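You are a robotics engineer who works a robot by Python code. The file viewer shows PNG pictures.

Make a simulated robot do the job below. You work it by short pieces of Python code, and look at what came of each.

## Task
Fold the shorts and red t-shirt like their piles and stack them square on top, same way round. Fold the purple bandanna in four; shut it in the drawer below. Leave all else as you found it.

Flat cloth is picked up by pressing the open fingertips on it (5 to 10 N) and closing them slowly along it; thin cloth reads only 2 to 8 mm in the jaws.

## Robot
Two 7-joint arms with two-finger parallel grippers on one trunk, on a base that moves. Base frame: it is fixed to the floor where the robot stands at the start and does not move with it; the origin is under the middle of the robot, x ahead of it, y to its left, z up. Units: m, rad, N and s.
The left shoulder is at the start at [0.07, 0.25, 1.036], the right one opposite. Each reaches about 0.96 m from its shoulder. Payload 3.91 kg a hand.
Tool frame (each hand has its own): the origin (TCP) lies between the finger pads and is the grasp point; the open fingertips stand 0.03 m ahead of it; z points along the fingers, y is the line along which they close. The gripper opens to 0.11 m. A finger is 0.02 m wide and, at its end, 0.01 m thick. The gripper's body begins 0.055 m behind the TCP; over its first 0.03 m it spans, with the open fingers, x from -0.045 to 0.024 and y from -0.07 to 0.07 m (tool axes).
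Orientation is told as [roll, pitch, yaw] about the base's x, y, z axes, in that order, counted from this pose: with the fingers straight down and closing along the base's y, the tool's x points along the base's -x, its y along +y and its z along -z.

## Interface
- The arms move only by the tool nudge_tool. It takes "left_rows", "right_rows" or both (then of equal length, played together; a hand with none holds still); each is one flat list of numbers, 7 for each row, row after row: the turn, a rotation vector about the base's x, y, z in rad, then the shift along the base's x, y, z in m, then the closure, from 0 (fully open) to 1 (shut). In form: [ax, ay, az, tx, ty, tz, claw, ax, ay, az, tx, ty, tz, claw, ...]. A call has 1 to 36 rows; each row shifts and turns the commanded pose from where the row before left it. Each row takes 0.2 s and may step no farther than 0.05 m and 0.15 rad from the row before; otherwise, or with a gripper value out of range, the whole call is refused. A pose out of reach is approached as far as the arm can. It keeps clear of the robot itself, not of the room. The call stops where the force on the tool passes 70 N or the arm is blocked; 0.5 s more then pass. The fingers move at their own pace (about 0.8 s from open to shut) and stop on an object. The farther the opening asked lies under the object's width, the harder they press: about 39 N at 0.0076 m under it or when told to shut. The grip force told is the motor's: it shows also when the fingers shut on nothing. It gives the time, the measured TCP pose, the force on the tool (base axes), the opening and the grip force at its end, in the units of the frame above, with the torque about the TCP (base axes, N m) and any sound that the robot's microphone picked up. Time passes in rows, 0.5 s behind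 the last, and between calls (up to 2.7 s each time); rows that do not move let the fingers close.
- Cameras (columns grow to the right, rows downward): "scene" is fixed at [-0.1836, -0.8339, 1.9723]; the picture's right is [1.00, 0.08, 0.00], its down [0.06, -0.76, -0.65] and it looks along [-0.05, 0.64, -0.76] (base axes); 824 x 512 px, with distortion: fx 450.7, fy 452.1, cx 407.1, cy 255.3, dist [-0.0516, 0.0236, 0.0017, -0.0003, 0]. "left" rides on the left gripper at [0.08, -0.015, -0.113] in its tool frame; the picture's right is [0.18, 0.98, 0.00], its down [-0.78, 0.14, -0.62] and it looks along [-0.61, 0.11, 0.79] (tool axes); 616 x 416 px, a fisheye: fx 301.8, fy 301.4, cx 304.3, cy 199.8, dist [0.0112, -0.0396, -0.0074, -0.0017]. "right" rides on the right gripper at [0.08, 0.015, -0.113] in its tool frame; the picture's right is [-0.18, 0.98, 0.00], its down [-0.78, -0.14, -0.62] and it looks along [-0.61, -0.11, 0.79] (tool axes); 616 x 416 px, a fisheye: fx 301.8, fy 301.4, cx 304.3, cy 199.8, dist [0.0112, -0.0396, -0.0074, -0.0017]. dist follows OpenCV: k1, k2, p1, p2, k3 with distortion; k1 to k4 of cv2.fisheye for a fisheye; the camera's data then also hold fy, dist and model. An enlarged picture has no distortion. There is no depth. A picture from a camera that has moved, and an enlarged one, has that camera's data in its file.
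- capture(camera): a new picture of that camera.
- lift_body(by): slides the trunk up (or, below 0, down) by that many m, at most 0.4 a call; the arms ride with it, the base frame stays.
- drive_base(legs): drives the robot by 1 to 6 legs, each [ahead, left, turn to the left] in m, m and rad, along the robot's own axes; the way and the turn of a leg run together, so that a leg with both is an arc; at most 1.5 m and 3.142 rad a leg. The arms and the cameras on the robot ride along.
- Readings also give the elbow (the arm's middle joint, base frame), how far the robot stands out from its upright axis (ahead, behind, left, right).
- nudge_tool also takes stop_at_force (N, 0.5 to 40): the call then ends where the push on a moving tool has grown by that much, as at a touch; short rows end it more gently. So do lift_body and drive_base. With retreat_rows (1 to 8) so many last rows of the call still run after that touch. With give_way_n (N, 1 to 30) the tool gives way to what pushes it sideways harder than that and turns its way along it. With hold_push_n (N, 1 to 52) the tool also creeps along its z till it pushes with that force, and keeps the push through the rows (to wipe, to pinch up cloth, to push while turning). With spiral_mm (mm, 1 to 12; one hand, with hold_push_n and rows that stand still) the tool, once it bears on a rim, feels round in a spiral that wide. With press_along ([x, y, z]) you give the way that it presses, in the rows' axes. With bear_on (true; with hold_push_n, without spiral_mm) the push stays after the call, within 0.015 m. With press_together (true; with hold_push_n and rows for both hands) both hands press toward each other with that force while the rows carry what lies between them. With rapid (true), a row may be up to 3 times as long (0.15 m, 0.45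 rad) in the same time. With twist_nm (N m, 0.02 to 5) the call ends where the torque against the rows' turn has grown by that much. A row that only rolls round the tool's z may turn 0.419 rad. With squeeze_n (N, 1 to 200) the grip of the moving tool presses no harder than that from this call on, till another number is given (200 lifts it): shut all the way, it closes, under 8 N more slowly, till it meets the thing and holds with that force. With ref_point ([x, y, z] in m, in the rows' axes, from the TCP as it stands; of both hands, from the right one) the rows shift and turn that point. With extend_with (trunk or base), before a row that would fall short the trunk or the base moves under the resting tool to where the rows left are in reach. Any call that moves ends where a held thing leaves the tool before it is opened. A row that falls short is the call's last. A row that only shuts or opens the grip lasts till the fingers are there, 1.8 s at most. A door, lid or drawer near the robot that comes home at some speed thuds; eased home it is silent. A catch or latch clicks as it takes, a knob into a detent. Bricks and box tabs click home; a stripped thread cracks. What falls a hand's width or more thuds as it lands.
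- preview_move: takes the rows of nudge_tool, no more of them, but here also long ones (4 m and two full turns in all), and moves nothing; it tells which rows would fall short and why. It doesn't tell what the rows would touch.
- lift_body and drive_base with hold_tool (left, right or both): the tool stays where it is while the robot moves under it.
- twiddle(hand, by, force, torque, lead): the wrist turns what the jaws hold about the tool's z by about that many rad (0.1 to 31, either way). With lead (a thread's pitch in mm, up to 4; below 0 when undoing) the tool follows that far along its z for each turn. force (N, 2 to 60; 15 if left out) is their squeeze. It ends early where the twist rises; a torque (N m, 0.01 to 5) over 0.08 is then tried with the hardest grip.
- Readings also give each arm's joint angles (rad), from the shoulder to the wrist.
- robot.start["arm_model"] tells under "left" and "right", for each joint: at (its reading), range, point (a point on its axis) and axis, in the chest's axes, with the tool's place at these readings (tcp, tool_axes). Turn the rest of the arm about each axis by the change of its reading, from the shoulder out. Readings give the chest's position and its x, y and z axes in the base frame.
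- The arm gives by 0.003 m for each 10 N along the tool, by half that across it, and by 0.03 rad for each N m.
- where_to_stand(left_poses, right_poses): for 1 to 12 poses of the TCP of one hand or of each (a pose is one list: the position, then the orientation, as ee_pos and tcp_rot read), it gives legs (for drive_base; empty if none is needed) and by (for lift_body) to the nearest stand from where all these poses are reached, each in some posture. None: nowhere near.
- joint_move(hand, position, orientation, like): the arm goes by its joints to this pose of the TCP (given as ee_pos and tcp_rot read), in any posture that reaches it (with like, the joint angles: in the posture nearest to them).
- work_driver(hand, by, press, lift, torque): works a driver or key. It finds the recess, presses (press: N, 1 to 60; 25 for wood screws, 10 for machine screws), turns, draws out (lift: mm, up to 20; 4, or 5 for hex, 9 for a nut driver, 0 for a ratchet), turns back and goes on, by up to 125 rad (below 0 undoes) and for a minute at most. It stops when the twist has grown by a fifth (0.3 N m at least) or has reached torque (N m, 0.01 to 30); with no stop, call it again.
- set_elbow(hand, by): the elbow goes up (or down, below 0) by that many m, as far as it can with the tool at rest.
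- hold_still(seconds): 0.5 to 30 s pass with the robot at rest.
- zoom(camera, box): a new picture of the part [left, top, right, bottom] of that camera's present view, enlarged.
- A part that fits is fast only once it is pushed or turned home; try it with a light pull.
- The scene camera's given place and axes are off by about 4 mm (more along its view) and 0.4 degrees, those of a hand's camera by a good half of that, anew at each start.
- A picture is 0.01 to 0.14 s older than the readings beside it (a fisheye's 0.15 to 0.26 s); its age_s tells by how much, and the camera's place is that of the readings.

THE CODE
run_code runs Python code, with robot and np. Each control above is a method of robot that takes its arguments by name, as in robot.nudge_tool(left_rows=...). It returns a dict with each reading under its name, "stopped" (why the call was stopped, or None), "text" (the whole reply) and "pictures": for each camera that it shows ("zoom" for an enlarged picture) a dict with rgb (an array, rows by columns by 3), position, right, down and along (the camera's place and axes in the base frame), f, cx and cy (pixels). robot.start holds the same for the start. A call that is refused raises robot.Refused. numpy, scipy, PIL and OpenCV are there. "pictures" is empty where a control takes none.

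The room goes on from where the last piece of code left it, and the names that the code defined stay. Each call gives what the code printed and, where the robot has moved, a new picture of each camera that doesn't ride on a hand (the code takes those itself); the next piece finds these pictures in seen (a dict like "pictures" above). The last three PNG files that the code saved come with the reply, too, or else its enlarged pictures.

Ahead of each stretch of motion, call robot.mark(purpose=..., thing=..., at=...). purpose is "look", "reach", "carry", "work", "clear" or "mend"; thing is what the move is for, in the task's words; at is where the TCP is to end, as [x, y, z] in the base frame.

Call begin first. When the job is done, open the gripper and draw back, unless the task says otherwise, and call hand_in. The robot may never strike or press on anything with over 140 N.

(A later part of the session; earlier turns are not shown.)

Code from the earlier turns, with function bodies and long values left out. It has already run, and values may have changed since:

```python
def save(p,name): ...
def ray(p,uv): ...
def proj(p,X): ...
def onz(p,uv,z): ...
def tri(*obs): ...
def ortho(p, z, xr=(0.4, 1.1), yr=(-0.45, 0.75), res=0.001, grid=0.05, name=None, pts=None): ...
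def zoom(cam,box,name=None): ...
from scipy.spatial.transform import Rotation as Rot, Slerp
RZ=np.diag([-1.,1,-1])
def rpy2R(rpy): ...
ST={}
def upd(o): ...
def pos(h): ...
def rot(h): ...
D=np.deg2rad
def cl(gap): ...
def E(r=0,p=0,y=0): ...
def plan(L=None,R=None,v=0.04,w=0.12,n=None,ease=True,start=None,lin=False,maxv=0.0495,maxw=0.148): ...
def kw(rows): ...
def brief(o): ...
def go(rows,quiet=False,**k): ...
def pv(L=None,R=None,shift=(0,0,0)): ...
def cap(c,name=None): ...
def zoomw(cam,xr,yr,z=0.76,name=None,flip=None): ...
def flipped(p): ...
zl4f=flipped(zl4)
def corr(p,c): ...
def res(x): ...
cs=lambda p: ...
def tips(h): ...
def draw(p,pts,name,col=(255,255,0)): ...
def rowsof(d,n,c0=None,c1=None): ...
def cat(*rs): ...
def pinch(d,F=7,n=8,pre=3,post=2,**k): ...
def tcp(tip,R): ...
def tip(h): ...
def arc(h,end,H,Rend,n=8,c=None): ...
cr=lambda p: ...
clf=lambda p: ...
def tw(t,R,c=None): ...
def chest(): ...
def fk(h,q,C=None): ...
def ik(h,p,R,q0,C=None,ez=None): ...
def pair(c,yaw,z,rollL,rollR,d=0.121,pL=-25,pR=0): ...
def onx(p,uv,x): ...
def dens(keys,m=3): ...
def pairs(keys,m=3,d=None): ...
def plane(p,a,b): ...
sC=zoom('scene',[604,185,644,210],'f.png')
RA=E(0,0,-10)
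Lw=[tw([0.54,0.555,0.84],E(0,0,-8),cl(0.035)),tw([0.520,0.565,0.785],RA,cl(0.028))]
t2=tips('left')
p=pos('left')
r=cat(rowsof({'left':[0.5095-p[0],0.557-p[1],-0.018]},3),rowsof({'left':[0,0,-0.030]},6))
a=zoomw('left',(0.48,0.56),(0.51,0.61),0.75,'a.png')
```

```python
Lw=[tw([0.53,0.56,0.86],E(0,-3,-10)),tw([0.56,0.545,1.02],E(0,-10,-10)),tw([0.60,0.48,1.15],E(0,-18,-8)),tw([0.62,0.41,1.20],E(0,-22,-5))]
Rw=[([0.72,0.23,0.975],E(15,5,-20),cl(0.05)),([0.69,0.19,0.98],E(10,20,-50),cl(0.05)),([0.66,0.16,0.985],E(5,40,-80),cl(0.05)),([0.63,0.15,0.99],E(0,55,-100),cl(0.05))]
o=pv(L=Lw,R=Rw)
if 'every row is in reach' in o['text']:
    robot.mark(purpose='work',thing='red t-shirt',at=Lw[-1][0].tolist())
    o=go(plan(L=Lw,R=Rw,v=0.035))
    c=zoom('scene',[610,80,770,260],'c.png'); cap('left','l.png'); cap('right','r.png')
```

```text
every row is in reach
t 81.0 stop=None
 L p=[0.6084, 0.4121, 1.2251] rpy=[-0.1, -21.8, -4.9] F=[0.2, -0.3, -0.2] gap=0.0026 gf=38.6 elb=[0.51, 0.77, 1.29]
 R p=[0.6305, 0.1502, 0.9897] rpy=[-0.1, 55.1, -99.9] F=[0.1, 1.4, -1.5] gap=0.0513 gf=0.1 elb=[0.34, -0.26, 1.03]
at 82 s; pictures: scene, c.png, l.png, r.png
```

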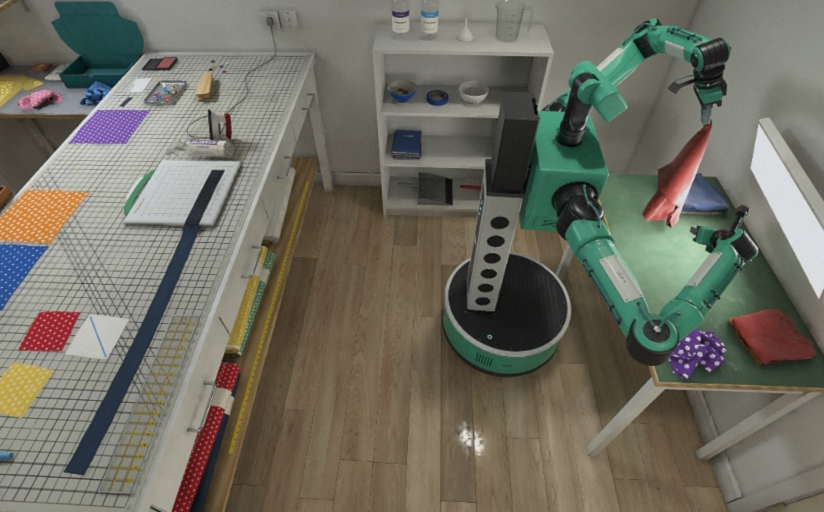

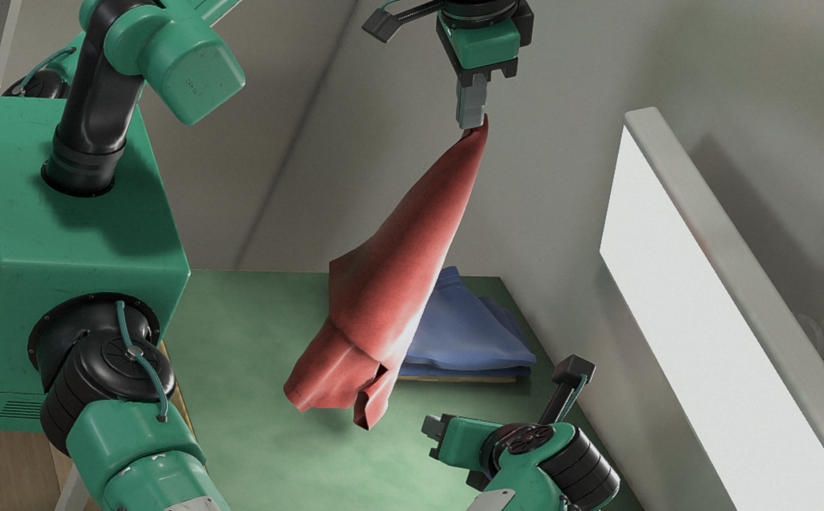

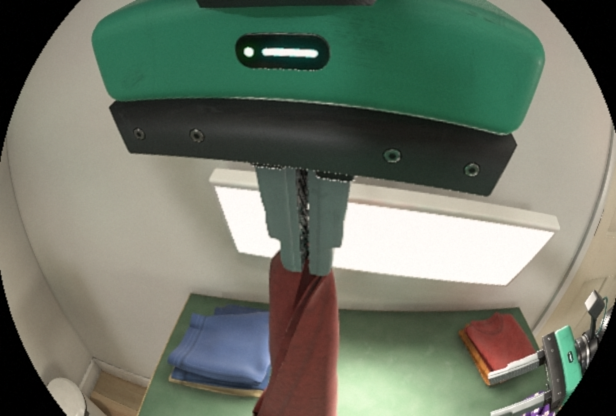

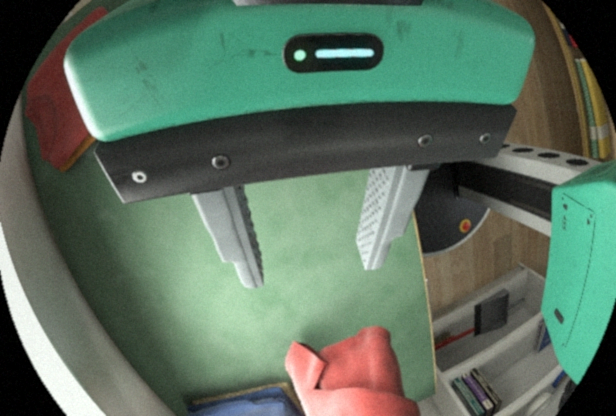

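```python
c=zoom('scene',[630,140,720,235],'a.png')
b=zoom('right',[190,0,350,90],'b.png')
a=flipped(zoom('left',[265,0,385,170])); save(a,'c.png')
```

```text
at 84 s; pictures: a.png, b.png, c.png
```

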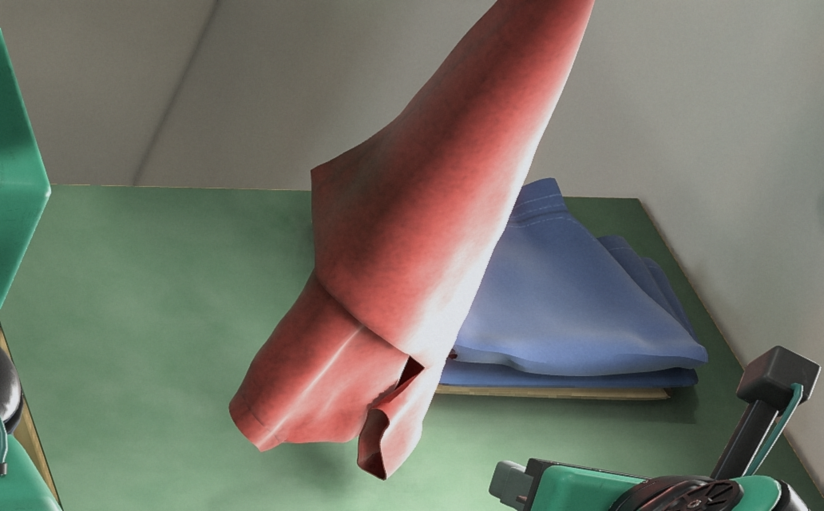

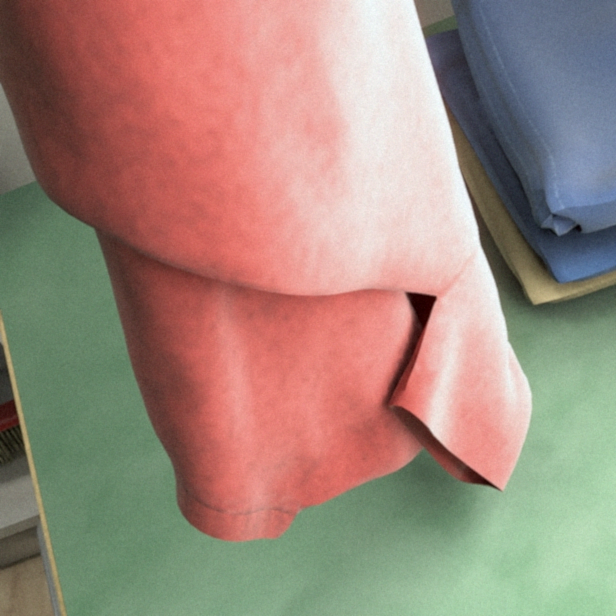

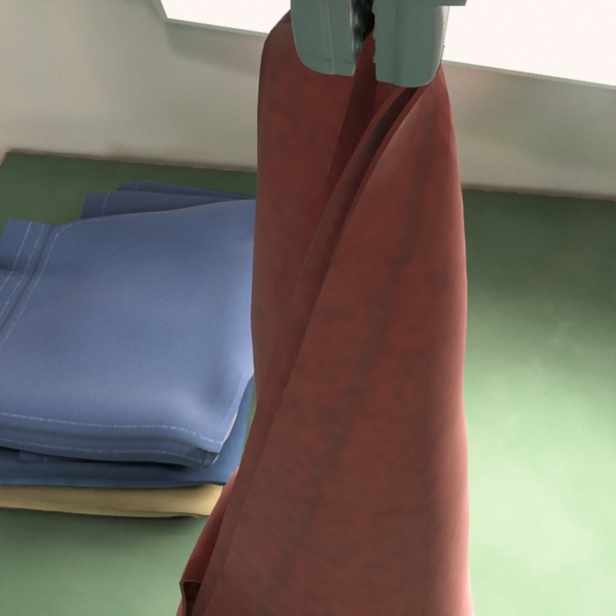

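```python
sc=cs(c); T=tip('left'); d=ray(sc,(312,169))[0]
for t in np.arange(1.72,1.92,0.02):
    X=sc['position']+t*d; print(X.round(3),'dist',np.linalg.norm(X-T).round(3),'left px',proj(clf(a),X).round(0),'right',proj(cr(b),X).round(0))
print('armpit',tri((sc,(424,368)),(cr(b),(437,296))),'sleeve',tri((sc,(385,479)),(cr(b),(503,490))),tri((sc,(369,407)),(cr(b),(391,405))))
print('bottom',tri((sc,(262,451)),(cr(b),(275,539))),'side',tri((sc,(318,279)),(cr(b),(94,228))))
a2=flipped(zoom('left',[320,0,420,40])); save(a2,'a.png')
b2=zoom('right',[150,0,260,30],'b.png')
c2=zoom('scene',[650,150,690,195],'c.png')
```

```text
[0.541 0.4   1.017] dist 0.197 left px [[347. 917.]] right [[-317. -123.]]
[0.549 0.414 1.005] dist 0.204 left px [[288. 867.]] right [[-239. -109.]]
[0.558 0.429 0.994] dist 0.213 left px [[236. 823.]] right [[-171.  -97.]]
[0.566 0.443 0.983] dist 0.223 left px [[190. 785.]] right [[-112.  -87.]]
[0.574 0.457 0.972] dist 0.234 left px [[150. 750.]] right [[-59. -77.]]
[0.583 0.472 0.961] dist 0.246 left px [[113. 720.]] right [[-12. -69.]]
[0.591 0.486 0.95 ] dist 0.26 left px [[ 80. 692.]] right [[ 31. -61.]]
[0.6   0.5   0.939] dist 0.274 left px [[ 51. 667.]] right [[ 69. -54.]]
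[0.608 0.515 0.928] dist 0.289 left px [[ 24. 644.]] right [[103. -48.]]
[0.617 0.529 0.917] dist 0.304 left px [[ -1. 623.]] right [[135. -42.]]
armpit (array([0.6843, 0.4074, 0.8512]), [0.0022, 0.0022]) sleeve (array([0.6979, 0.3974, 0.7519]), [0.0007, 0.0007]) (array([0.6569, 0.3963, 0.8221]), [0.0013, 0.0013])
bottom (array([0.5931, 0.379 , 0.7915]), [0.001, 0.001]) side (array([0.5831, 0.4035, 0.9227]), [0.002, 0.002])
at 84 s; pictures: a.png, b.png, c.png
```

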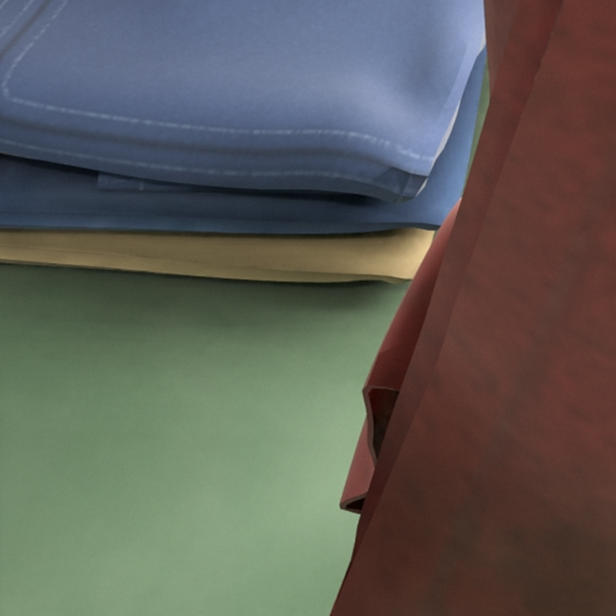

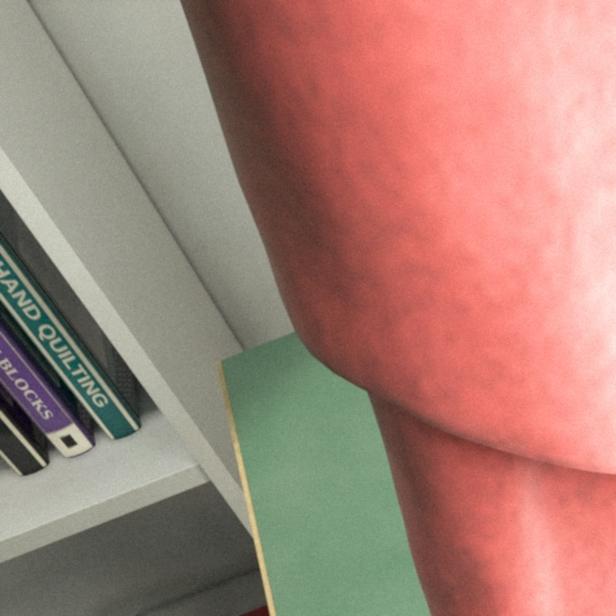

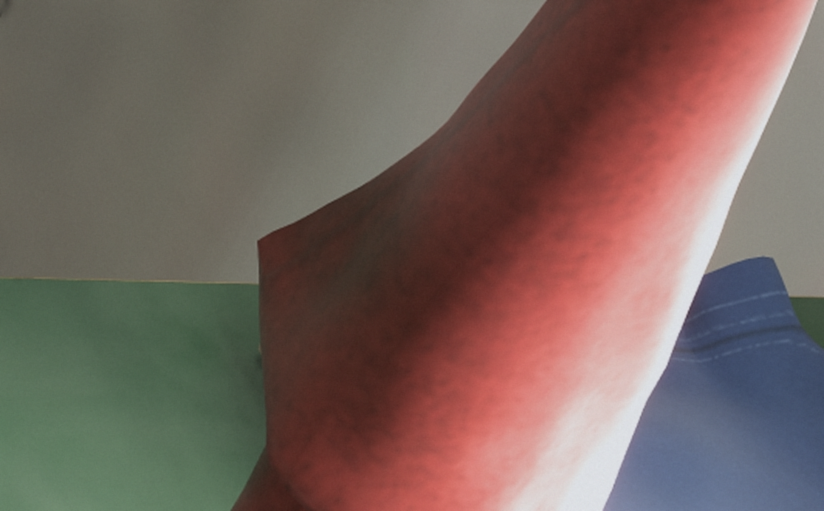

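```python
print(ST['left_joint angles'],ST['right_joint angles'])
def Rz(a): return Rot.from_euler('z',a,degrees=True)
def Ry(a): return Rot.from_euler('y',a,degrees=True)
def Rx(a): return Rot.from_euler('x',a,degrees=True)
Lw=[tw([0.65,0.415,1.22],Ry(-21)*Rz(50)),tw([0.68,0.42,1.22],Ry(-20)*Rz(105))]
Bp=np.array([0.637,0.362,0.985]); 
for hd,el in((35,80),(45,80)):
    RB=E(0,el,hd-180); f=RB.apply([0,0,-1.])
    Rw=[tw([0.59,0.21,0.99],E(0,68,(hd-180-100)/2)),tw(Bp-0.10*f,RB)]
    L2=[Lw[-1],tw([0.70,0.40,1.22],Ry(-20)*Rz(60)),tw([0.72,0.37,1.2],Ry(-20)*Rz(0)),tw([0.84,0.37,1.12],Ry(-25)),tw([0.51,0.37,0.77],Ry(-25))]
    R2=[tw(Bp+0.02*f,RB),tw([0.67,0.23,1.07],E(0,55,-110)),tw([0.72,0.125,1.2],Ry(-20)*E(0,15,-90)),tw([0.84,0.125,1.12],Ry(-25)*E(0,15,-90)),tw([0.51,0.125,0.77],Ry(-50)*E(0,15,-90))]
    o=pv(L=Lw+L2,R=Rw+R2)
```

```text
[2.297, 0.424, -1.384, 1.78, 1.96, -1.782, 1.361] [1.438, 1.326, -1.239, 2.162, 2.225, -0.958, 2.442]
right hand would fall short: row 1, 2, 3, 4, 7 (row 1: joint 4, 7 at its end (1 is at the shoulder); short by 0.011 m and 0.07 rad; the last pose is in reach with the trunk moved by 0.15 m; with extend_with the robot looks for a place from which the rows are in reach)
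right hand would fall short: row 2, 3, 4, 7 (row 2: joint 4, 7 at its end (1 is at the shoulder); short by 0.089 m and 0.349 rad; the last pose is in reach with the trunk moved by 0.15 m; with extend_with the robot looks for a place from which the rows are in reach)
at 84 s; pictures: scene
```

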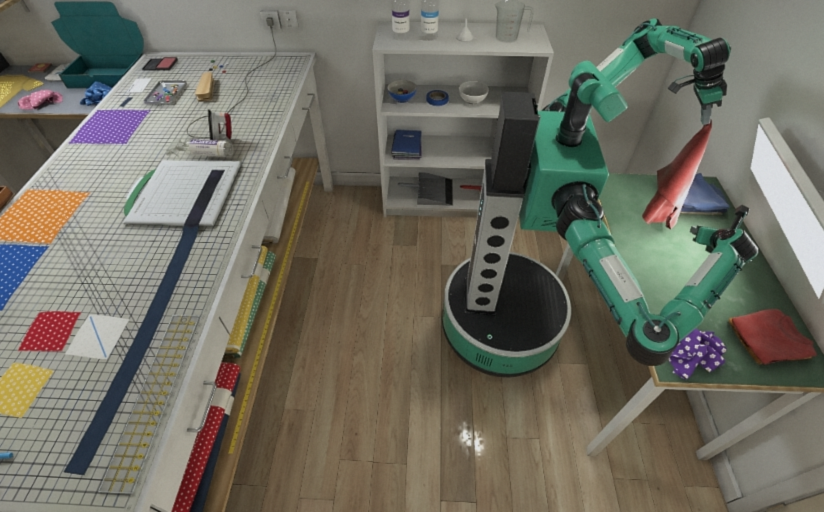

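```python
def Bexp(t,dy): return np.array(t)+Rz(dy).apply([-0.04,0.06,-0.235])
for T,yw in (([0.80,0.34,1.22],115),([0.78,0.33,1.22],130),([0.74,0.33,1.22],140)):
    Lw=[tw([0.68,0.37,1.22],Ry(-21)*Rz(yw/2)),tw(T,Ry(-20)*Rz(yw))]
    Bp=Bexp(T,yw+5)
    for hd,el in((yw-65,75),(yw-50,70)):
        RB=E(0,el,hd-180); f=RB.apply([0,0,-1.])
        Rw=[tw([0.63,0.17,0.99],E(0,62,(hd-180-100)/2)),tw(Bp-0.08*f,RB)]
        L2=[Lw[-1],tw([0.78,0.35,1.22],Ry(-20)*Rz(60)),tw([0.78,0.37,1.2],Ry(-20)*Rz(0))]
        R2=[tw(Bp+0.02*f,RB),tw([0.76,0.18,1.07],E(0,55,-100)),tw([0.78,0.125,1.2],Ry(-20)*E(0,15,-90))]
        print(T,yw,hd,el,end=': '); o=pv(L=Lw+L2,R=Rw+R2)
```

```text
[0.8, 0.34, 1.22] 115 50 75: every row is in reach
[0.8, 0.34, 1.22] 115 65 70: every row is in reach
[0.78, 0.33, 1.22] 130 65 75: every row is in reach
[0.78, 0.33, 1.22] 130 80 70: every row is in reach
[0.74, 0.33, 1.22] 140 75 75: left hand would fall short: row 2, 3 (row 2: joint 5, 7 at its end (1 is at the shoulder); short by 0.006 m and 0.122 rad; another posture of the arm reaches the last pose; with extend_with the robot looks for a place from which the rows are in reach)
[0.74, 0.33, 1.22] 140 90 70: left hand would fall short: row 2, 3 (row 2: joint 5, 7 at its end (1 is at the shoulder); short by 0.006 m and 0.122 rad; another posture of the arm reaches the last pose; with extend_with the robot looks for a place from which the rows are in reach)
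at 84 s; pictures: scene
```

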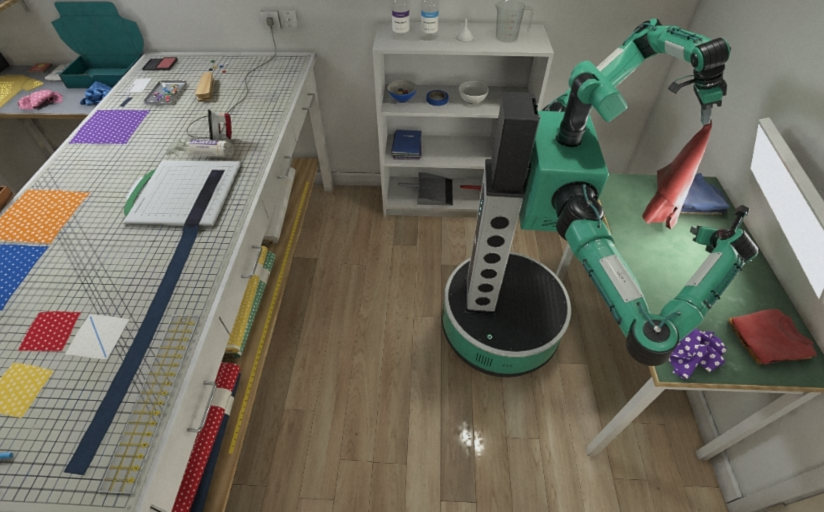

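```python
T=[0.78,0.33,1.225]; yw=128
Lw=[tw([0.69,0.37,1.225],Ry(-21)*Rz(yw/2)),tw(T,Ry(-20)*Rz(yw))]
Bp=Bexp(T,yw+5); hd=62; RB=E(0,75,hd-180); f=RB.apply([0,0,-1.])
Rw=[tw([0.655,0.17,0.99],E(0,65,-109)),tw(Bp-0.095*f,RB,cl(0.05))]
o=pv(L=Lw,R=Rw)
if 'every row is in reach' in o['text']:
    robot.mark(purpose='reach',thing='red t-shirt',at=Rw[-1][0].tolist())
    o=go(plan(L=Lw,R=Rw,v=0.03,w=0.12))
    print(Bp)
    c=zoom('scene',[660,110,790,270],'c.png'); cap('left','l.png'); Rc=cap('right'); save(Rc,'r.png')
```

```text
every row is in reach
t 88.5 stop=None
 L p=[0.7705, 0.33, 1.2524] rpy=[-16.1, 12.2, 126.1] F=[0.2, 0.0, -0.3] gap=0.0022 gf=38.8 elb=[0.43, 0.58, 1.38]
 R p=[0.707, 0.1532, 1.0223] rpy=[-0.4, 74.8, -118.4] F=[0.0, 1.4, -2.0] gap=0.0513 gf=0.1 elb=[0.35, -0.25, 1.02]
[0.76339871 0.25982595 0.99      ]
at 89 s; pictures: scene, c.png, l.png, r.png
```

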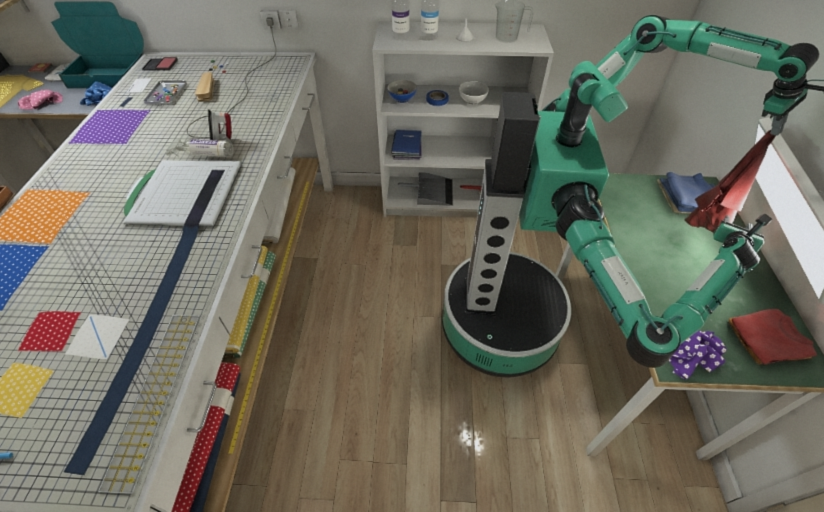

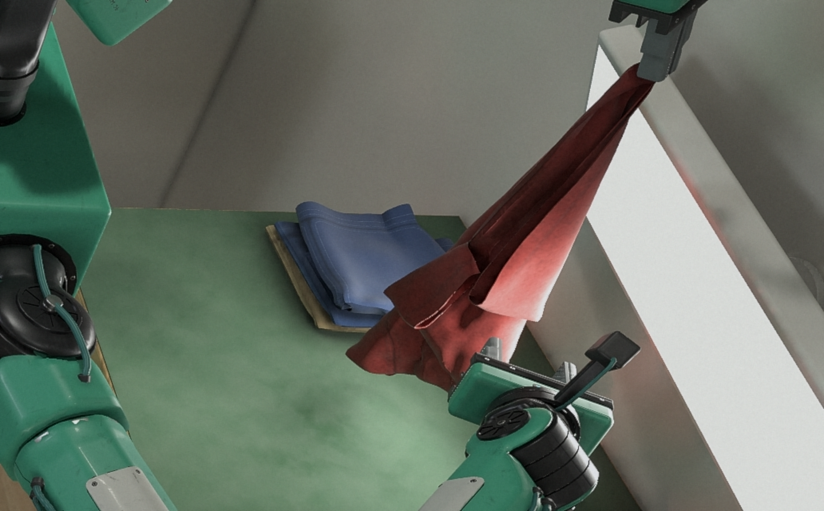

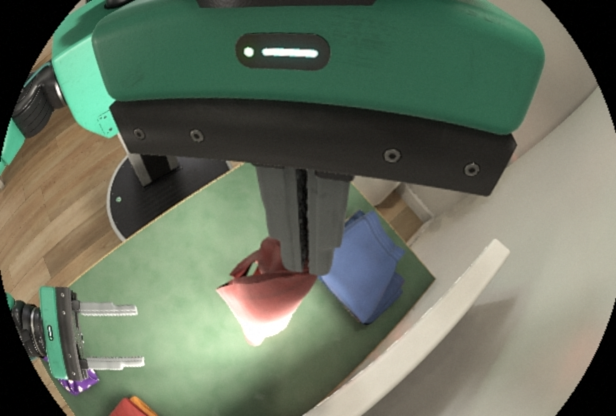

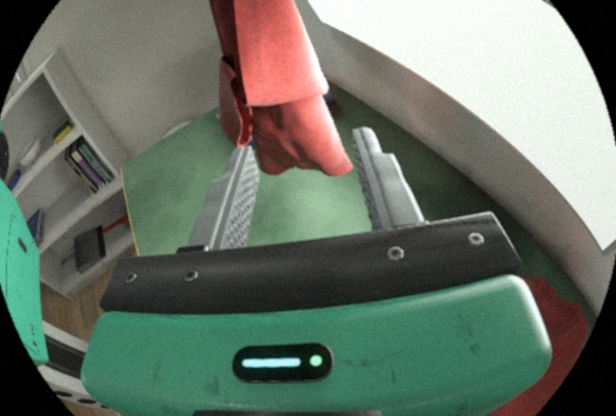

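```python
c=zoom('scene',[690,165,770,240],'c.png')
b=zoom('right',[205,20,365,180],'b.png')
a=flipped(zoom('left',[295,60,410,185])); save(a,'a.png')
```

```text
at 90 s; pictures: c.png, b.png, a.png
```

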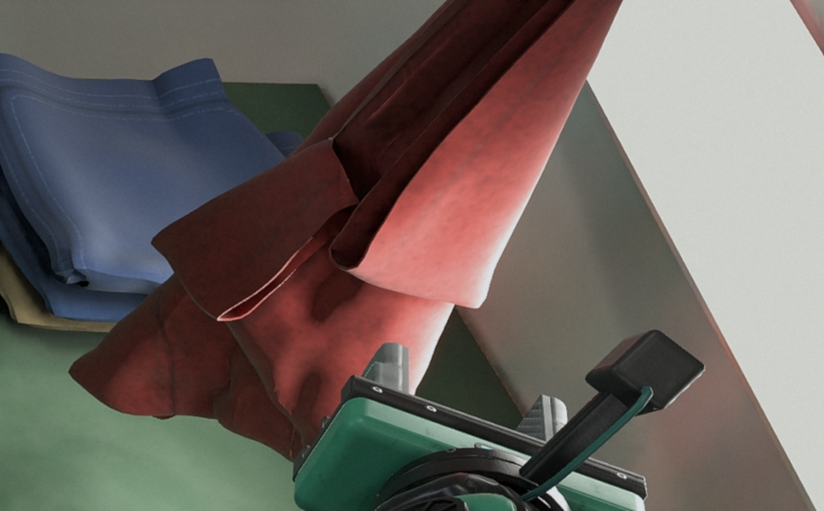

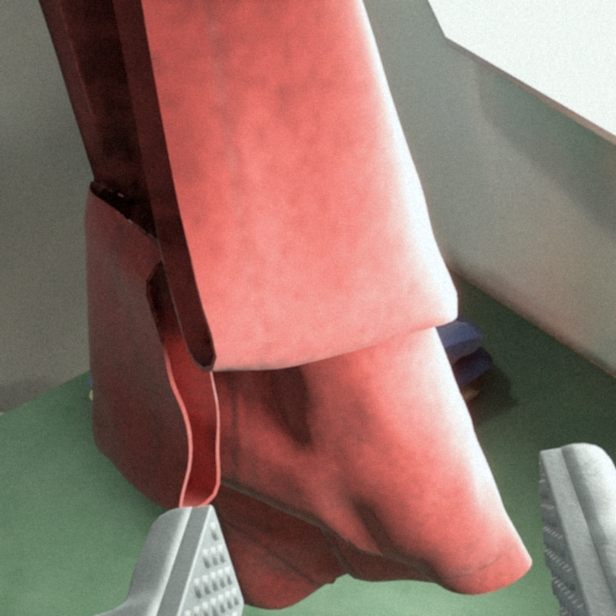

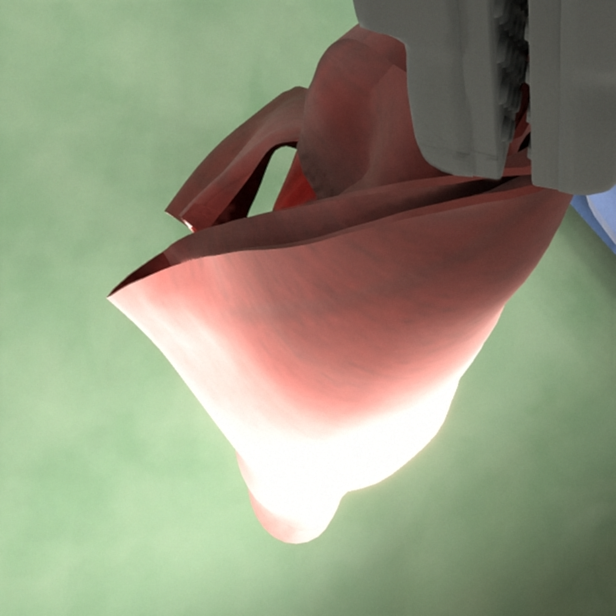

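```python
def craw(p,i):  # hand-camera correction carried along with the hand
    return p
B,e=tri((cs(c),(350,270)),(b,(212,370)),(a,(108,296))); print('B',B,e)
print('B sr',tri((cs(c),(350,270)),(b,(212,370))),'B lr',tri((b,(212,370)),(a,(108,296))))
print('seam bend',tri((cs(c),(481,306)),(b,(456,319))))
print('sleeve tip',tri((cs(c),(219,319)),(b,(186,510))),tri((cs(c),(152,241)),(b,(95,445))))
print('armpit',tri((cs(c),(331,139)),(b,(92,185))))
print('tips R',tips('right').round(4).tolist(),proj(b,tips('right')).round(0).tolist(),proj(cs(c),tips('right')).round(0).tolist())
print(tip('left'),np.linalg.norm(B-tip('left')))
# hem line seen from right camera and scene
P1=plane(b,(212,362),(150,100)); P2=plane(cs(c),(360,265),(470,110)); dh=np.cross(P1[0],P2[0]); print('hem dir',dh/np.linalg.norm(dh))
```

```text
B [0.7271 0.2828 0.9884] [0.0023, 0.003, 0.0047]
B sr (array([0.7244, 0.2828, 0.9896]), [0.0012, 0.0012]) B lr (array([0.728 , 0.2816, 0.9905]), [0.0036, 0.0036])
seam bend (array([0.8004, 0.2897, 0.9643]), [0.001, 0.001])
sleeve tip (array([0.7076, 0.3172, 0.9246]), [0.0022, 0.0022]) (array([0.6943, 0.3738, 0.9239]), [0.002, 0.002])
armpit (array([0.7249, 0.3454, 1.0161]), [0.0009, 0.0009])
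tips R [[0.7445, 0.169, 1.024], [0.742, 0.1644, 1.0047], [0.6992, 0.1931, 1.0241], [0.6967, 0.1885, 1.0048]] [[535.0, 459.0], [544.0, 564.0], [228.0, 510.0], [259.0, 608.0]] [[539.0, 390.0], [512.0, 428.0], [410.0, 346.0], [385.0, 384.0]]
[0.78081208 0.32998013 1.22422802] 0.2464260656610172
hem dir [-0.18662619 -0.24715499 -0.95083388]
at 90 s; pictures: none, as the robot has not moved
```

```python
B=np.array([0.7245,0.2825,0.9895]); sdir=np.array([0.95,0.03,-0.31]); hdir=np.array([0.19,0.25,0.95])
G=B+0.012*sdir+0.012*hdir   # middle of the gripped patch
for hd,el in((15,60),(25,65),(30,70),(35,70),(25,50)):
    RB=E(0,el,hd-180); f=RB.apply([0,0,-1.])
    Rw=[tw(G-0.055*f+[0,-0.02,0],E(0,(el+75)/2,(hd+50)/2-180)),tw(G-0.035*f,RB),tw(G+0.014*f,RB)]
    print(hd,el,end=': '); o=pv(R=Rw)
```

```text
15 60: right hand would fall short: row 2, 3 (row 2: joint 6, 7 at its end (1 is at the shoulder); short by 0.03 m and 0.279 rad; another posture of the arm reaches the last pose; with extend_with the robot looks for a place from which the rows are in reach)
25 65: every row is in reach
30 70: every row is in reach
35 70: every row is in reach
25 50: right hand would fall short: row 1, 2, 3 (row 1: joint 6, 7 at its end (1 is at the shoulder); short by 0.02 m and 0.105 rad; another posture of the arm reaches the last pose; with extend_with the robot looks for a place from which the rows are in reach)
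at 90 s; pictures: scene
```

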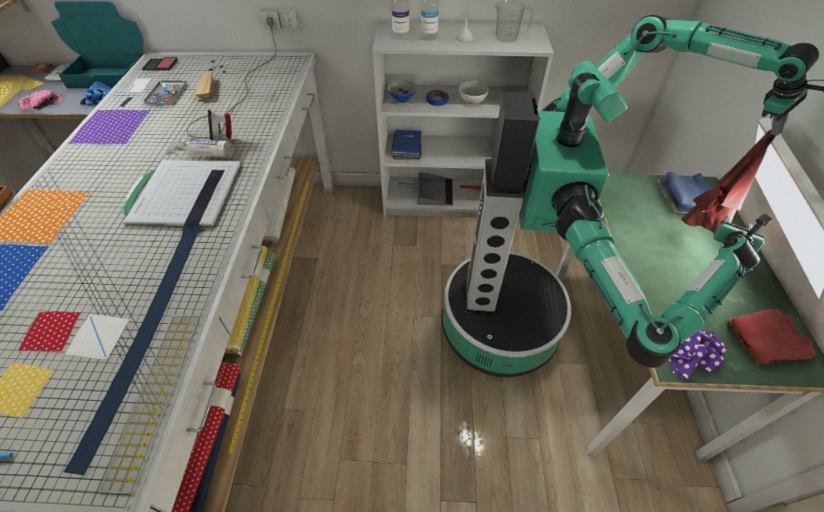

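```python
RB=E(0,68,27-180); f=RB.apply([0,0,-1.])
Rw=[tw(G-0.06*f+[0,-0.025,0],E(0,71,40-180),cl(0.046)),tw(G-0.032*f,RB,cl(0.046))]
o=pv(R=Rw+[tw(G+0.016*f,RB)])
if 'every row is in reach' in o['text']:
    robot.mark(purpose='reach',thing='red t-shirt',at=tcp(G+0.016*f,RB).tolist())
    o=go(plan(R=Rw,v=0.025,w=0.1))
    c=zoom('scene',[690,165,770,240],'c.png'); b=zoom('right',[205,20,385,200]); draw(b,[B,G,tip('right')],'b.png')
    a=flipped(zoom('left',[320,60,440,185])); draw(a,[B,G,tip('right')],'a.png')
```

```text
every row is in reach
t 91.9 stop=None
 L p=[0.7701, 0.3294, 1.2524] rpy=[-16.1, 12.1, 126.0] F=[0.1, -0.3, -0.7] gap=0.0022 gf=38.9 elb=[0.43, 0.58, 1.38]
 R p=[0.6836, 0.174, 1.0272] rpy=[-1.0, 73.9, -126.5] F=[0.2, 1.6, -1.9] gap=0.0482 gf=0.1 elb=[0.34, -0.26, 1.09]
at 92 s; pictures: scene, c.png, b.png, a.png
```

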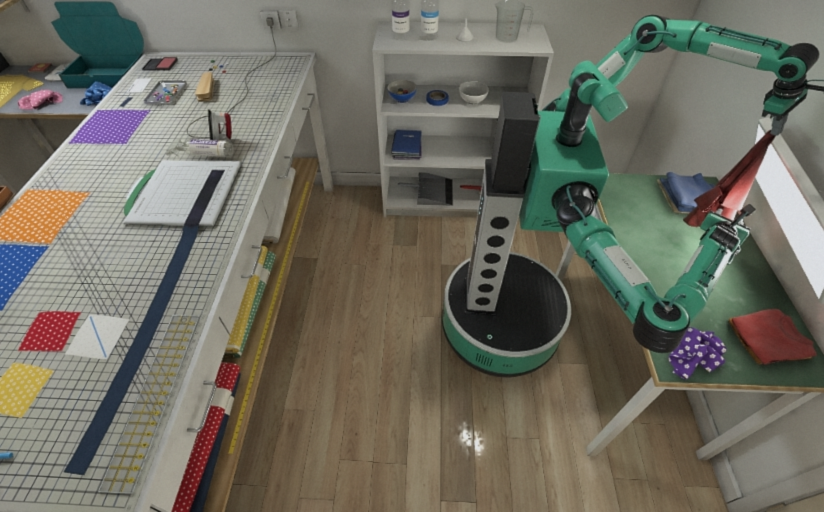

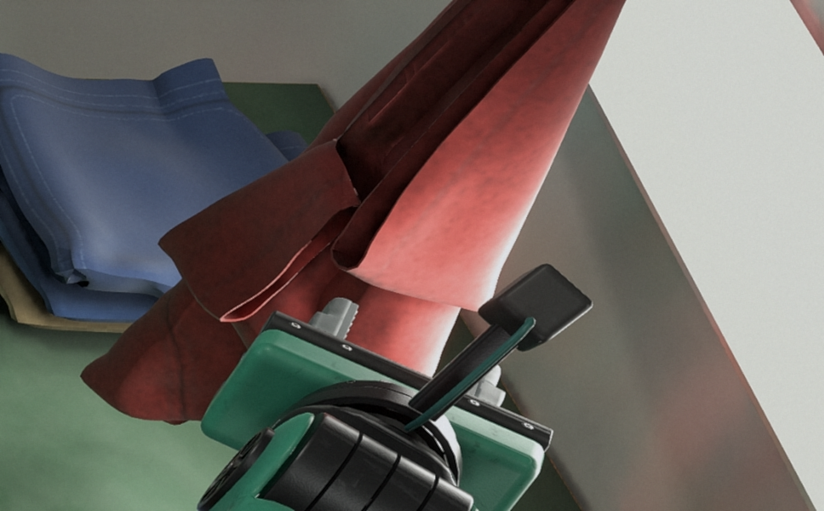

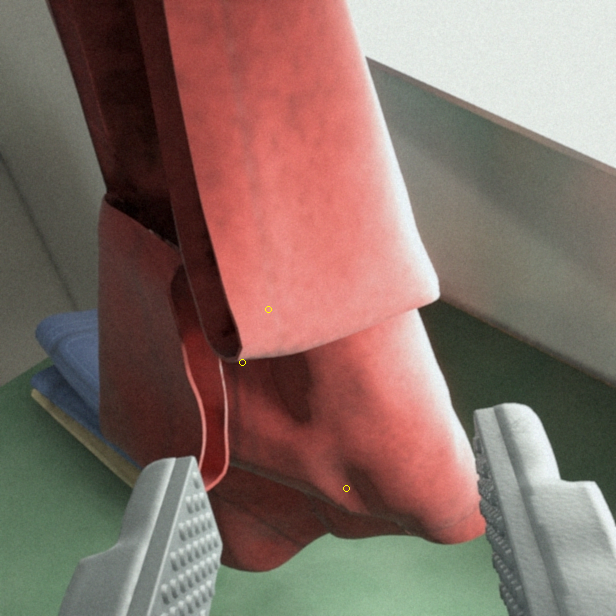

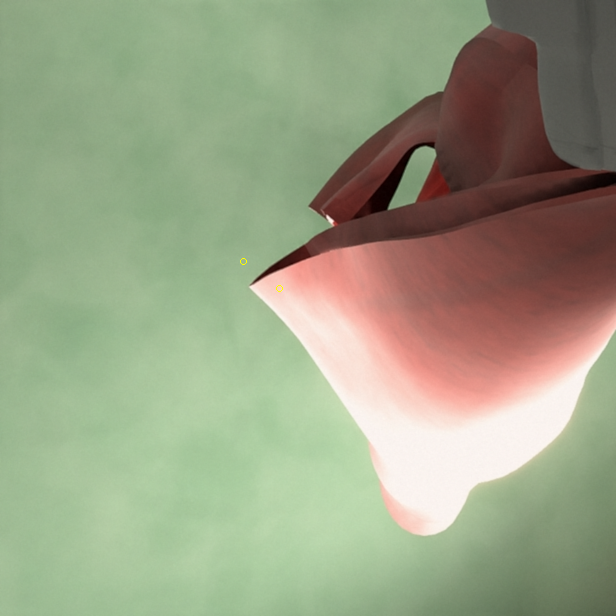

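```python
print(o['text'])
STD=set(robot.start.keys())
def brief(o):
    s='t %.1f stop=%s'%(o['t'],o['stopped'])
    for h in ('left','right'):
        s+='\n %s p=%s rpy=%s F=%s gap=%.4f gf=%.1f elb=%s q=%s'%(h[0].upper(),np.round(o[h+'_ee_pos'],4).tolist(),np.round(np.rad2deg(o[h+'_tcp_rot']),1).tolist(),o[h+'_ft_force'],o[h+'_finger_gap'],o[h+'_finger_force'],np.round(o[h+'_elbow'],2).tolist(),np.round(o[h+'_joint angles'],2).tolist())
    ex=[ln for ln in o['text'].split('\n') if not any(ln.startswith(k+':') for k in STD)]
    print(s+('\n '+' | '.join(ex) if ex else ''))
print(Rw)
```

```text
t: 91.9
left_ee_pos: [0.7701, 0.3294, 1.2524]
left_tcp_rot: [-0.281, 0.211, 2.199]
left_ft_force: [0.1, -0.3, -0.7]
left_ft_torque: [0.05, 0.02, -0.03]
left_finger_gap: 0.0022
left_finger_force: 38.9
left_joint angles: [2.646, -0.07, -2.304, 1.091, 2.576, -1.4, 3.011]
left_elbow: [0.4331, 0.5829, 1.3832]
right_ee_pos: [0.6836, 0.174, 1.0272]
right_tcp_rot: [-0.018, 1.29, -2.208]
right_ft_force: [0.2, 1.6, -1.9]
right_ft_torque: [0.14, -0.14, -0.11]
right_finger_gap: 0.0482
right_finger_force: 0.1
right_joint angles: [2.122, 1.306, -2.047, 2.271, 1.826, -0.239, 3.028]
right_elbow: [0.3351, -0.2551, 1.0948]
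right hand out of reach, approached as far as the arm can: row 3 (row 3: joint 7 at its end (1 is at the shoulder); short by 0.018 m and 0.087 rad)
right joints allow a turn about the tool's z of: [0.873, -6.109]
trunk travel left (down, up): [-0.474, 0.466]
robot x, y, heading: [0.1617, 0.3771, -0.006]
stands out: [0.64, 0.29, 0.31, 0.71]
chest position: [0.1636, 0.3751, 1.039]
chest axes: [[1.0, -0.0059, -0.0031], [0.0059, 1.0, 0.0018], [0.0031, -0.0018, 1.0]]
stops so far: 1
[(array([0.66688311, 0.21737101, 1.02942344]), Rotation.from_matrix(array([[-2.49399676e-01,  6.42787610e-01, -7.24309251e-01],
                            [-2.09271176e-01, -7.66044443e-01, -6.07767625e-01],
                            [-9.45518576e-01,  5.55111512e-17,  3.25568154e-01]])), 0.5818181818181818), (array([0.68696013, 0.25976217, 1.02040561]), Rotation.from_matrix(array([[-0.33377692,  0.4539905 , -0.82612686],
                            [-0.17006783, -0.89100652, -0.42093266],
                            [-0.92718385,  0.        ,  0.37460659]])), 0.5818181818181818)]
at 92 s; pictures: none, as the robot has not moved
```

```python
q=np.array(ST['right_joint angles'])
for nm,p,R in(('now',pos('right'),rot('right')),('pre',tcp(G-0.032*f,RB),RB),('grasp',tcp(G+0.016*f,RB),RB),('stretch',tcp([0.78,0.125,1.2],Ry(-20)*E(0,15,-90)),Ry(-20)*E(0,15,-90))):
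    for q0 in (q,q*np.array([1,1,1,1,1,-1,1])+np.array([0,0,0,0,-np.pi,0,-np.pi])):
        for ez in(0.9,1.0,1.1,1.2):
            x,e,pts=ik('right',p,R,q0,ez=ez); P,A,_=fk('right',x); er=Rot.from_matrix(A@(R.as_matrix()@RZ).T).magnitude()
            print(nm,ez,x.round(2),round(e,4),round(er,3),pts[3].round(2))
```

```text
now 0.9 [ 1.98  1.31 -1.9   2.26  1.83 -0.27  3.  ] 0.0007 0.008 [ 0.34 -0.26  1.08]
now 1.0 [ 2.07  1.3  -2.    2.26  1.84 -0.25  3.  ] 0.0003 0.004 [ 0.34 -0.26  1.09]
now 1.1 [ 2.16  1.29 -2.1   2.26  1.86 -0.22  3.  ] 0.0 0.0 [ 0.34 -0.26  1.1 ]
now 1.2 [ 2.54  1.17 -2.55  2.26  2.86 -0.07  2.06] 0.0 0.0 [ 0.33 -0.24  1.17]
now 0.9 [ 0.72  1.07 -0.42  2.26 -1.63  0.79 -0.01] 0.0 0.0 [ 0.37 -0.22  0.9 ]
now 1.0 [ 1.2   1.29 -1.02  2.26 -1.52  0.5  -0.01] 0.0 0.0 [ 0.35 -0.26  1.  ]
now 1.1 [ 2.16  1.29 -2.09  2.26 -1.28  0.22 -0.14] 0.0 0.0 [ 0.34 -0.26  1.1 ]
now 1.2 [ 2.55  1.16 -2.57  2.26 -0.19  0.07 -1.17] 0.0 0.0 [ 0.33 -0.24  1.17]
pre 0.9 [ 2.44  0.72 -2.57  2.4   2.86  0.71  2.41] 0.0141 0.258 [ 0.44 -0.14  1.26]
pre 1.0 [ 2.44  0.72 -2.57  2.4   2.86  0.71  2.41] 0.0141 0.258 [ 0.44 -0.14  1.26]
pre 1.1 [ 2.44  0.72 -2.57  2.4   2.86  0.71  2.41] 0.0141 0.258 [ 0.44 -0.13  1.26]
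pre 1.2 [ 2.44  0.72 -2.57  2.4   2.86  0.71  2.41] 0.014 0.258 [ 0.44 -0.13  1.26]
pre 0.9 [ 1.06  0.74 -0.81  2.42 -2.51  1.38  0.87] 0.0 0.0 [ 0.5  -0.14  0.9 ]
pre 1.0 [ 1.4   0.89 -1.19  2.42 -2.49  1.2   1.12] 0.0 0.0 [ 0.49 -0.18  1.  ]
pre 1.1 [ 1.82  0.93 -1.66  2.42 -2.52  1.03  1.37] 0.0 0.0 [ 0.47 -0.19  1.1 ]
pre 1.2 [ 2.23  0.85 -2.1   2.42 -2.62  0.88  1.67] 0.0 0.0 [ 0.45 -0.17  1.2 ]
grasp 0.9 [ 2.4   0.6  -2.57  2.28  2.86  0.67  2.5 ] 0.0107 0.222 [ 0.47 -0.09  1.28]
grasp 1.0 [ 2.4   0.6  -2.57  2.28  2.86  0.67  2.5 ] 0.0106 0.222 [ 0.47 -0.09  1.28]
grasp 1.1 [ 2.4   0.6  -2.57  2.28  2.86  0.67  2.5 ] 0.0105 0.222 [ 0.47 -0.09  1.28]
grasp 1.2 [ 2.4   0.6  -2.57  2.28  2.86  0.67  2.5 ] 0.0105 0.222 [ 0.47 -0.09  1.28]
grasp 0.9 [ 1.08  0.7  -0.9   2.3  -2.57  1.29  0.87] 0.0 0.0 [ 0.51 -0.12  0.9 ]
grasp 1.0 [ 1.42  0.82 -1.29  2.3  -2.56  1.13  1.13] 0.0 0.0 [ 0.51 -0.16  1.  ]
grasp 1.1 [ 1.8   0.84 -1.72  2.3  -2.6   0.98  1.4 ] 0.0 0.0 [ 0.5  -0.16  1.1 ]
grasp 1.2 [ 2.16  0.75 -2.12  2.3  -2.69  0.84  1.72] 0.0 0.0 [ 0.49 -0.14  1.2 ]
stretch 0.9 [ 1.77  0.65 -0.84  1.46  1.57 -2.01  2.37] 0.0002 0.001 [ 0.54 -0.11  1.12]
stretch 1.0 [ 1.77  0.65 -0.84  1.46  1.57 -2.01  2.37] 0.0001 0.001 [ 0.54 -0.11  1.12]
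stretch 1.1 [ 1.78  0.65 -0.84  1.45  1.57 -2.01  2.37] 0.0 0.0 [ 0.54 -0.11  1.12]
stretch 1.2 [ 2.13  0.78 -1.44  1.45  1.9  -1.69  2.31] 0.0 0.0 [ 0.48 -0.14  1.2 ]
stretch 0.9 [ 1.77  0.65 -0.84  1.46 -1.57  2.01 -0.78] 0.0002 0.001 [ 0.54 -0.11  1.12]
stretch 1.0 [ 1.77  0.65 -0.84  1.45 -1.57  2.01 -0.78] 0.0001 0.001 [ 0.54 -0.11  1.12]
stretch 1.1 [ 1.78  0.65 -0.84  1.45 -1.57  2.01 -0.78] 0.0 0.0 [ 0.54 -0.11  1.12]
stretch 1.2 [ 2.13  0.78 -1.44  1.45 -1.25  1.69 -0.83] 0.0 0.0 [ 0.48 -0.14  1.2 ]
at 92 s; pictures: none, as the robot has not moved
```

```python
def rollz(R,deg): return Rot.from_rotvec(R.apply([0,0,-1.])*D(deg))*R
RB=E(0,-68,18); f=RB.apply([0,0,-1.]); print(f)
R0_=rot('right'); t0=tip('right')
Rtop=rollz(RB,180); sl=Slerp([0,1],Rot.concatenate([R0_,Rtop]))
Rw=[]
for s_,ro,t in((0.1,-45,t0+[-0.004,0.005,0]),(0.25,-90,t0+[-0.01,0.014,0]),(0.5,-135,G-0.065*f+[0,-0.04,0]),(0.8,-170,G-0.055*f+[0,-0.012,0]),(1,-180,G-0.032*f)):
    Rw.append(tw(t,rollz(sl(s_),ro),cl(0.046)))
rows=plan(R=Rw,v=0.025,w=0.145); print(len(rows['right']))
o=robot.preview_move(**kw(rows)); print(o['text']); o2=pv(R=Rw+[tw(G+0.016*f,RB)])
if 'every row is in reach' in o['text']:
    robot.mark(purpose='reach',thing='red t-shirt',at=tcp(G+0.016*f,RB).tolist())
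    o=go(rows); print(Rw[-1][0])
    c=zoom('scene',[690,165,770,240],'c.png'); b=flipped(zoom('right',[205,20,385,200])); draw(b,[B,G,tip('right')],'b.png')
    a=flipped(zoom('left',[320,60,460,185])); draw(a,[B,G,tip('right')],'a.png')
```

```text
[ 0.88180425  0.28651557 -0.37460659]
23
every row is in reach
every row is in reach
t 97.0 stop=None
 L p=[0.77, 0.3292, 1.2526] rpy=[-16.1, 12.1, 126.0] F=[0.0, -0.1, -0.6] gap=0.0022 gf=39.2 elb=[0.43, 0.58, 1.38] q=[2.65, -0.07, -2.3, 1.09, 2.58, -1.4, 3.01]
 R p=[0.683, 0.2681, 1.0208] rpy=[0.3, -68.6, 17.8] F=[-0.2, 0.5, -1.5] gap=0.0451 gf=0.0 elb=[0.47, -0.12, 1.25] q=[2.33, 0.7, -2.18, 2.45, 0.53, -1.07, 1.9]
 right joints allow a turn about the tool's z of: [2.967, -5.236] | stops so far: 1
[0.68350814 0.26809603 1.02040561]
at 97 s; pictures: scene, c.png, b.png, a.png
```

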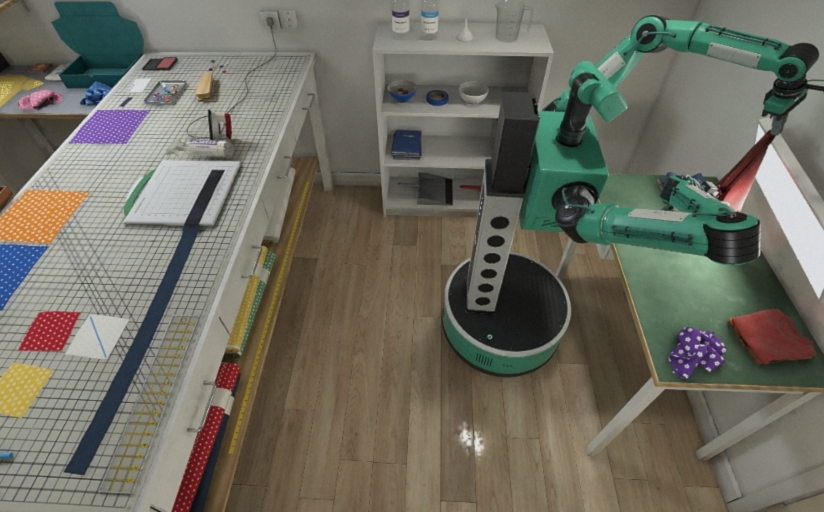

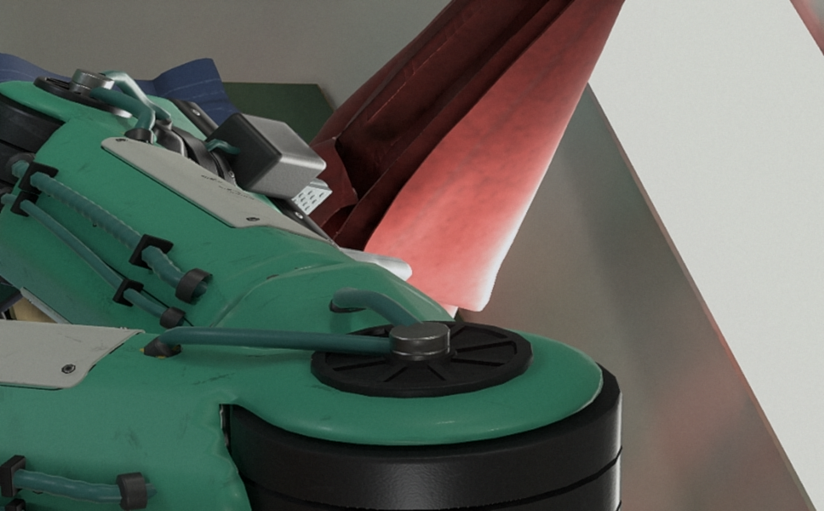

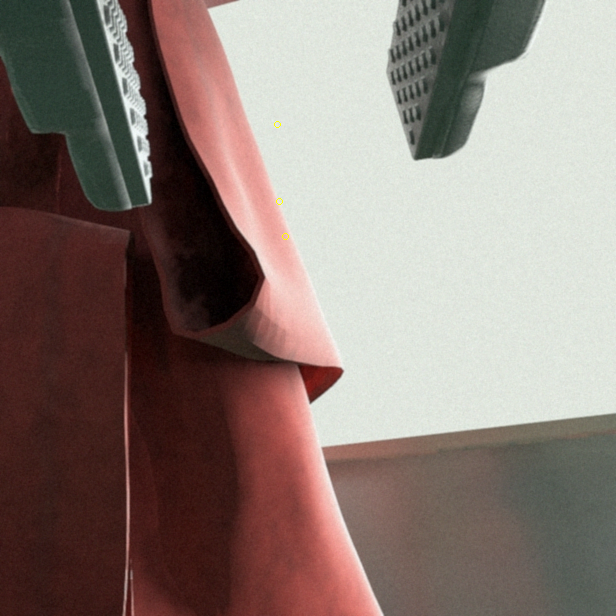

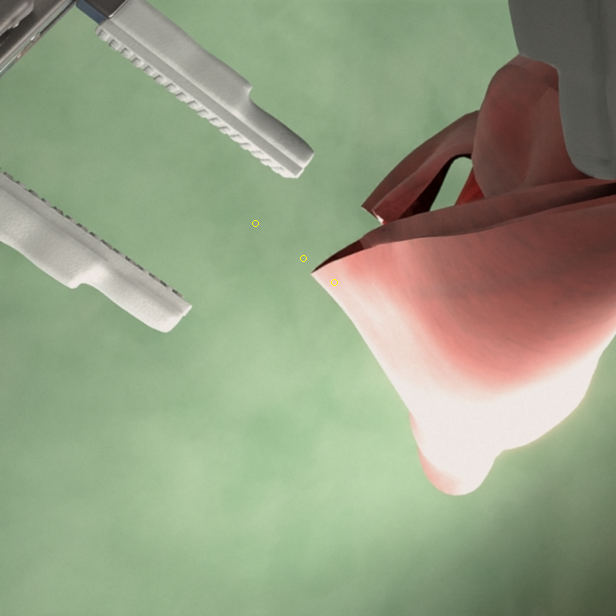

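```python
print('outer',tri((b,(262,283)),(a,(311,272))))
for uv in((340,252),(360,240),(380,226)): print('inner',uv,tri((b,(175,333)),(a,uv)))
print('bend',tri((b,(343,370)),(cs(c),(481,306))))
print(tip('right'),tips('right').round(4).tolist())
print('finger tips by two cams',tri((b,(150,205)),(a,(297,178))),tri((b,(414,158)),(a,(186,316))))
print(proj(b,tips('right')).round(0).tolist(),proj(a,tips('right')).round(0).tolist())
```

```text
outer (array([0.7273, 0.2858, 0.9812]), [0.0037, 0.0037])
inner (340, 252) (array([0.7248, 0.3007, 0.9742]), [0.0075, 0.0075])
inner (360, 240) (array([0.7268, 0.3052, 0.9743]), [0.004, 0.004])
inner (380, 226) (array([0.7284, 0.3098, 0.9745]), [0.0002, 0.0002])
bend (array([0.8067, 0.2946, 0.9544]), [0.0033, 0.0033])
[0.70954242 0.2767891  1.00984557] [[0.6991, 0.2971, 1.0006], [0.706, 0.2993, 1.0192], [0.7131, 0.2542, 1.0005], [0.72, 0.2565, 1.0191]]
finger tips by two cams (array([0.701 , 0.2979, 0.9985]), [0.0029, 0.0029]) (array([0.7188, 0.2493, 0.9998]), [0.0043, 0.0043])
[[165.0, 192.0], [154.0, 98.0], [407.0, 152.0], [379.0, 63.0]] [[296.0, 166.0], [310.0, 166.0], [202.0, 281.0], [212.0, 287.0]]
at 97 s; pictures: none, as the robot has not moved
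```

```python
for nm,uv in(('inner low',(172,325)),('inner mid',(160,270)),('inner up',(140,210)),('outer mid',(240,235)),('outer up',(190,140)),('sleeve top',(130,232)),('sleeve mid',(128,350))):
    print(nm,onx(b,uv,0.725).round(4),onx(b,uv,0.735).round(4))
print('sleeve',tri((b,(130,232)),(a,(468,157))))
```

```text
inner low [[0.725  0.3092 0.9764]] [[0.735  0.3131 0.9757]]
inner mid [[0.725  0.3102 0.9874]] [[0.735  0.3142 0.9874]]
inner up [[0.725  0.3129 1.0001]] [[0.735  0.3171 1.0009]]
outer mid [[0.725  0.292  0.9914]] [[0.735  0.295  0.9916]]
outer up [[0.725  0.2997 1.0125]] [[0.735  0.3031 1.0139]]
sleeve top [[0.725  0.3158 0.9961]] [[0.735  0.3201 0.9965]]
sleeve mid [[0.725  0.3193 0.973 ]] [[0.735  0.3238 0.9721]]
sleeve (array([0.736 , 0.3333, 0.9995]), [0.0121, 0.0121])
at 97 s; pictures: none, as the robot has not moved
```

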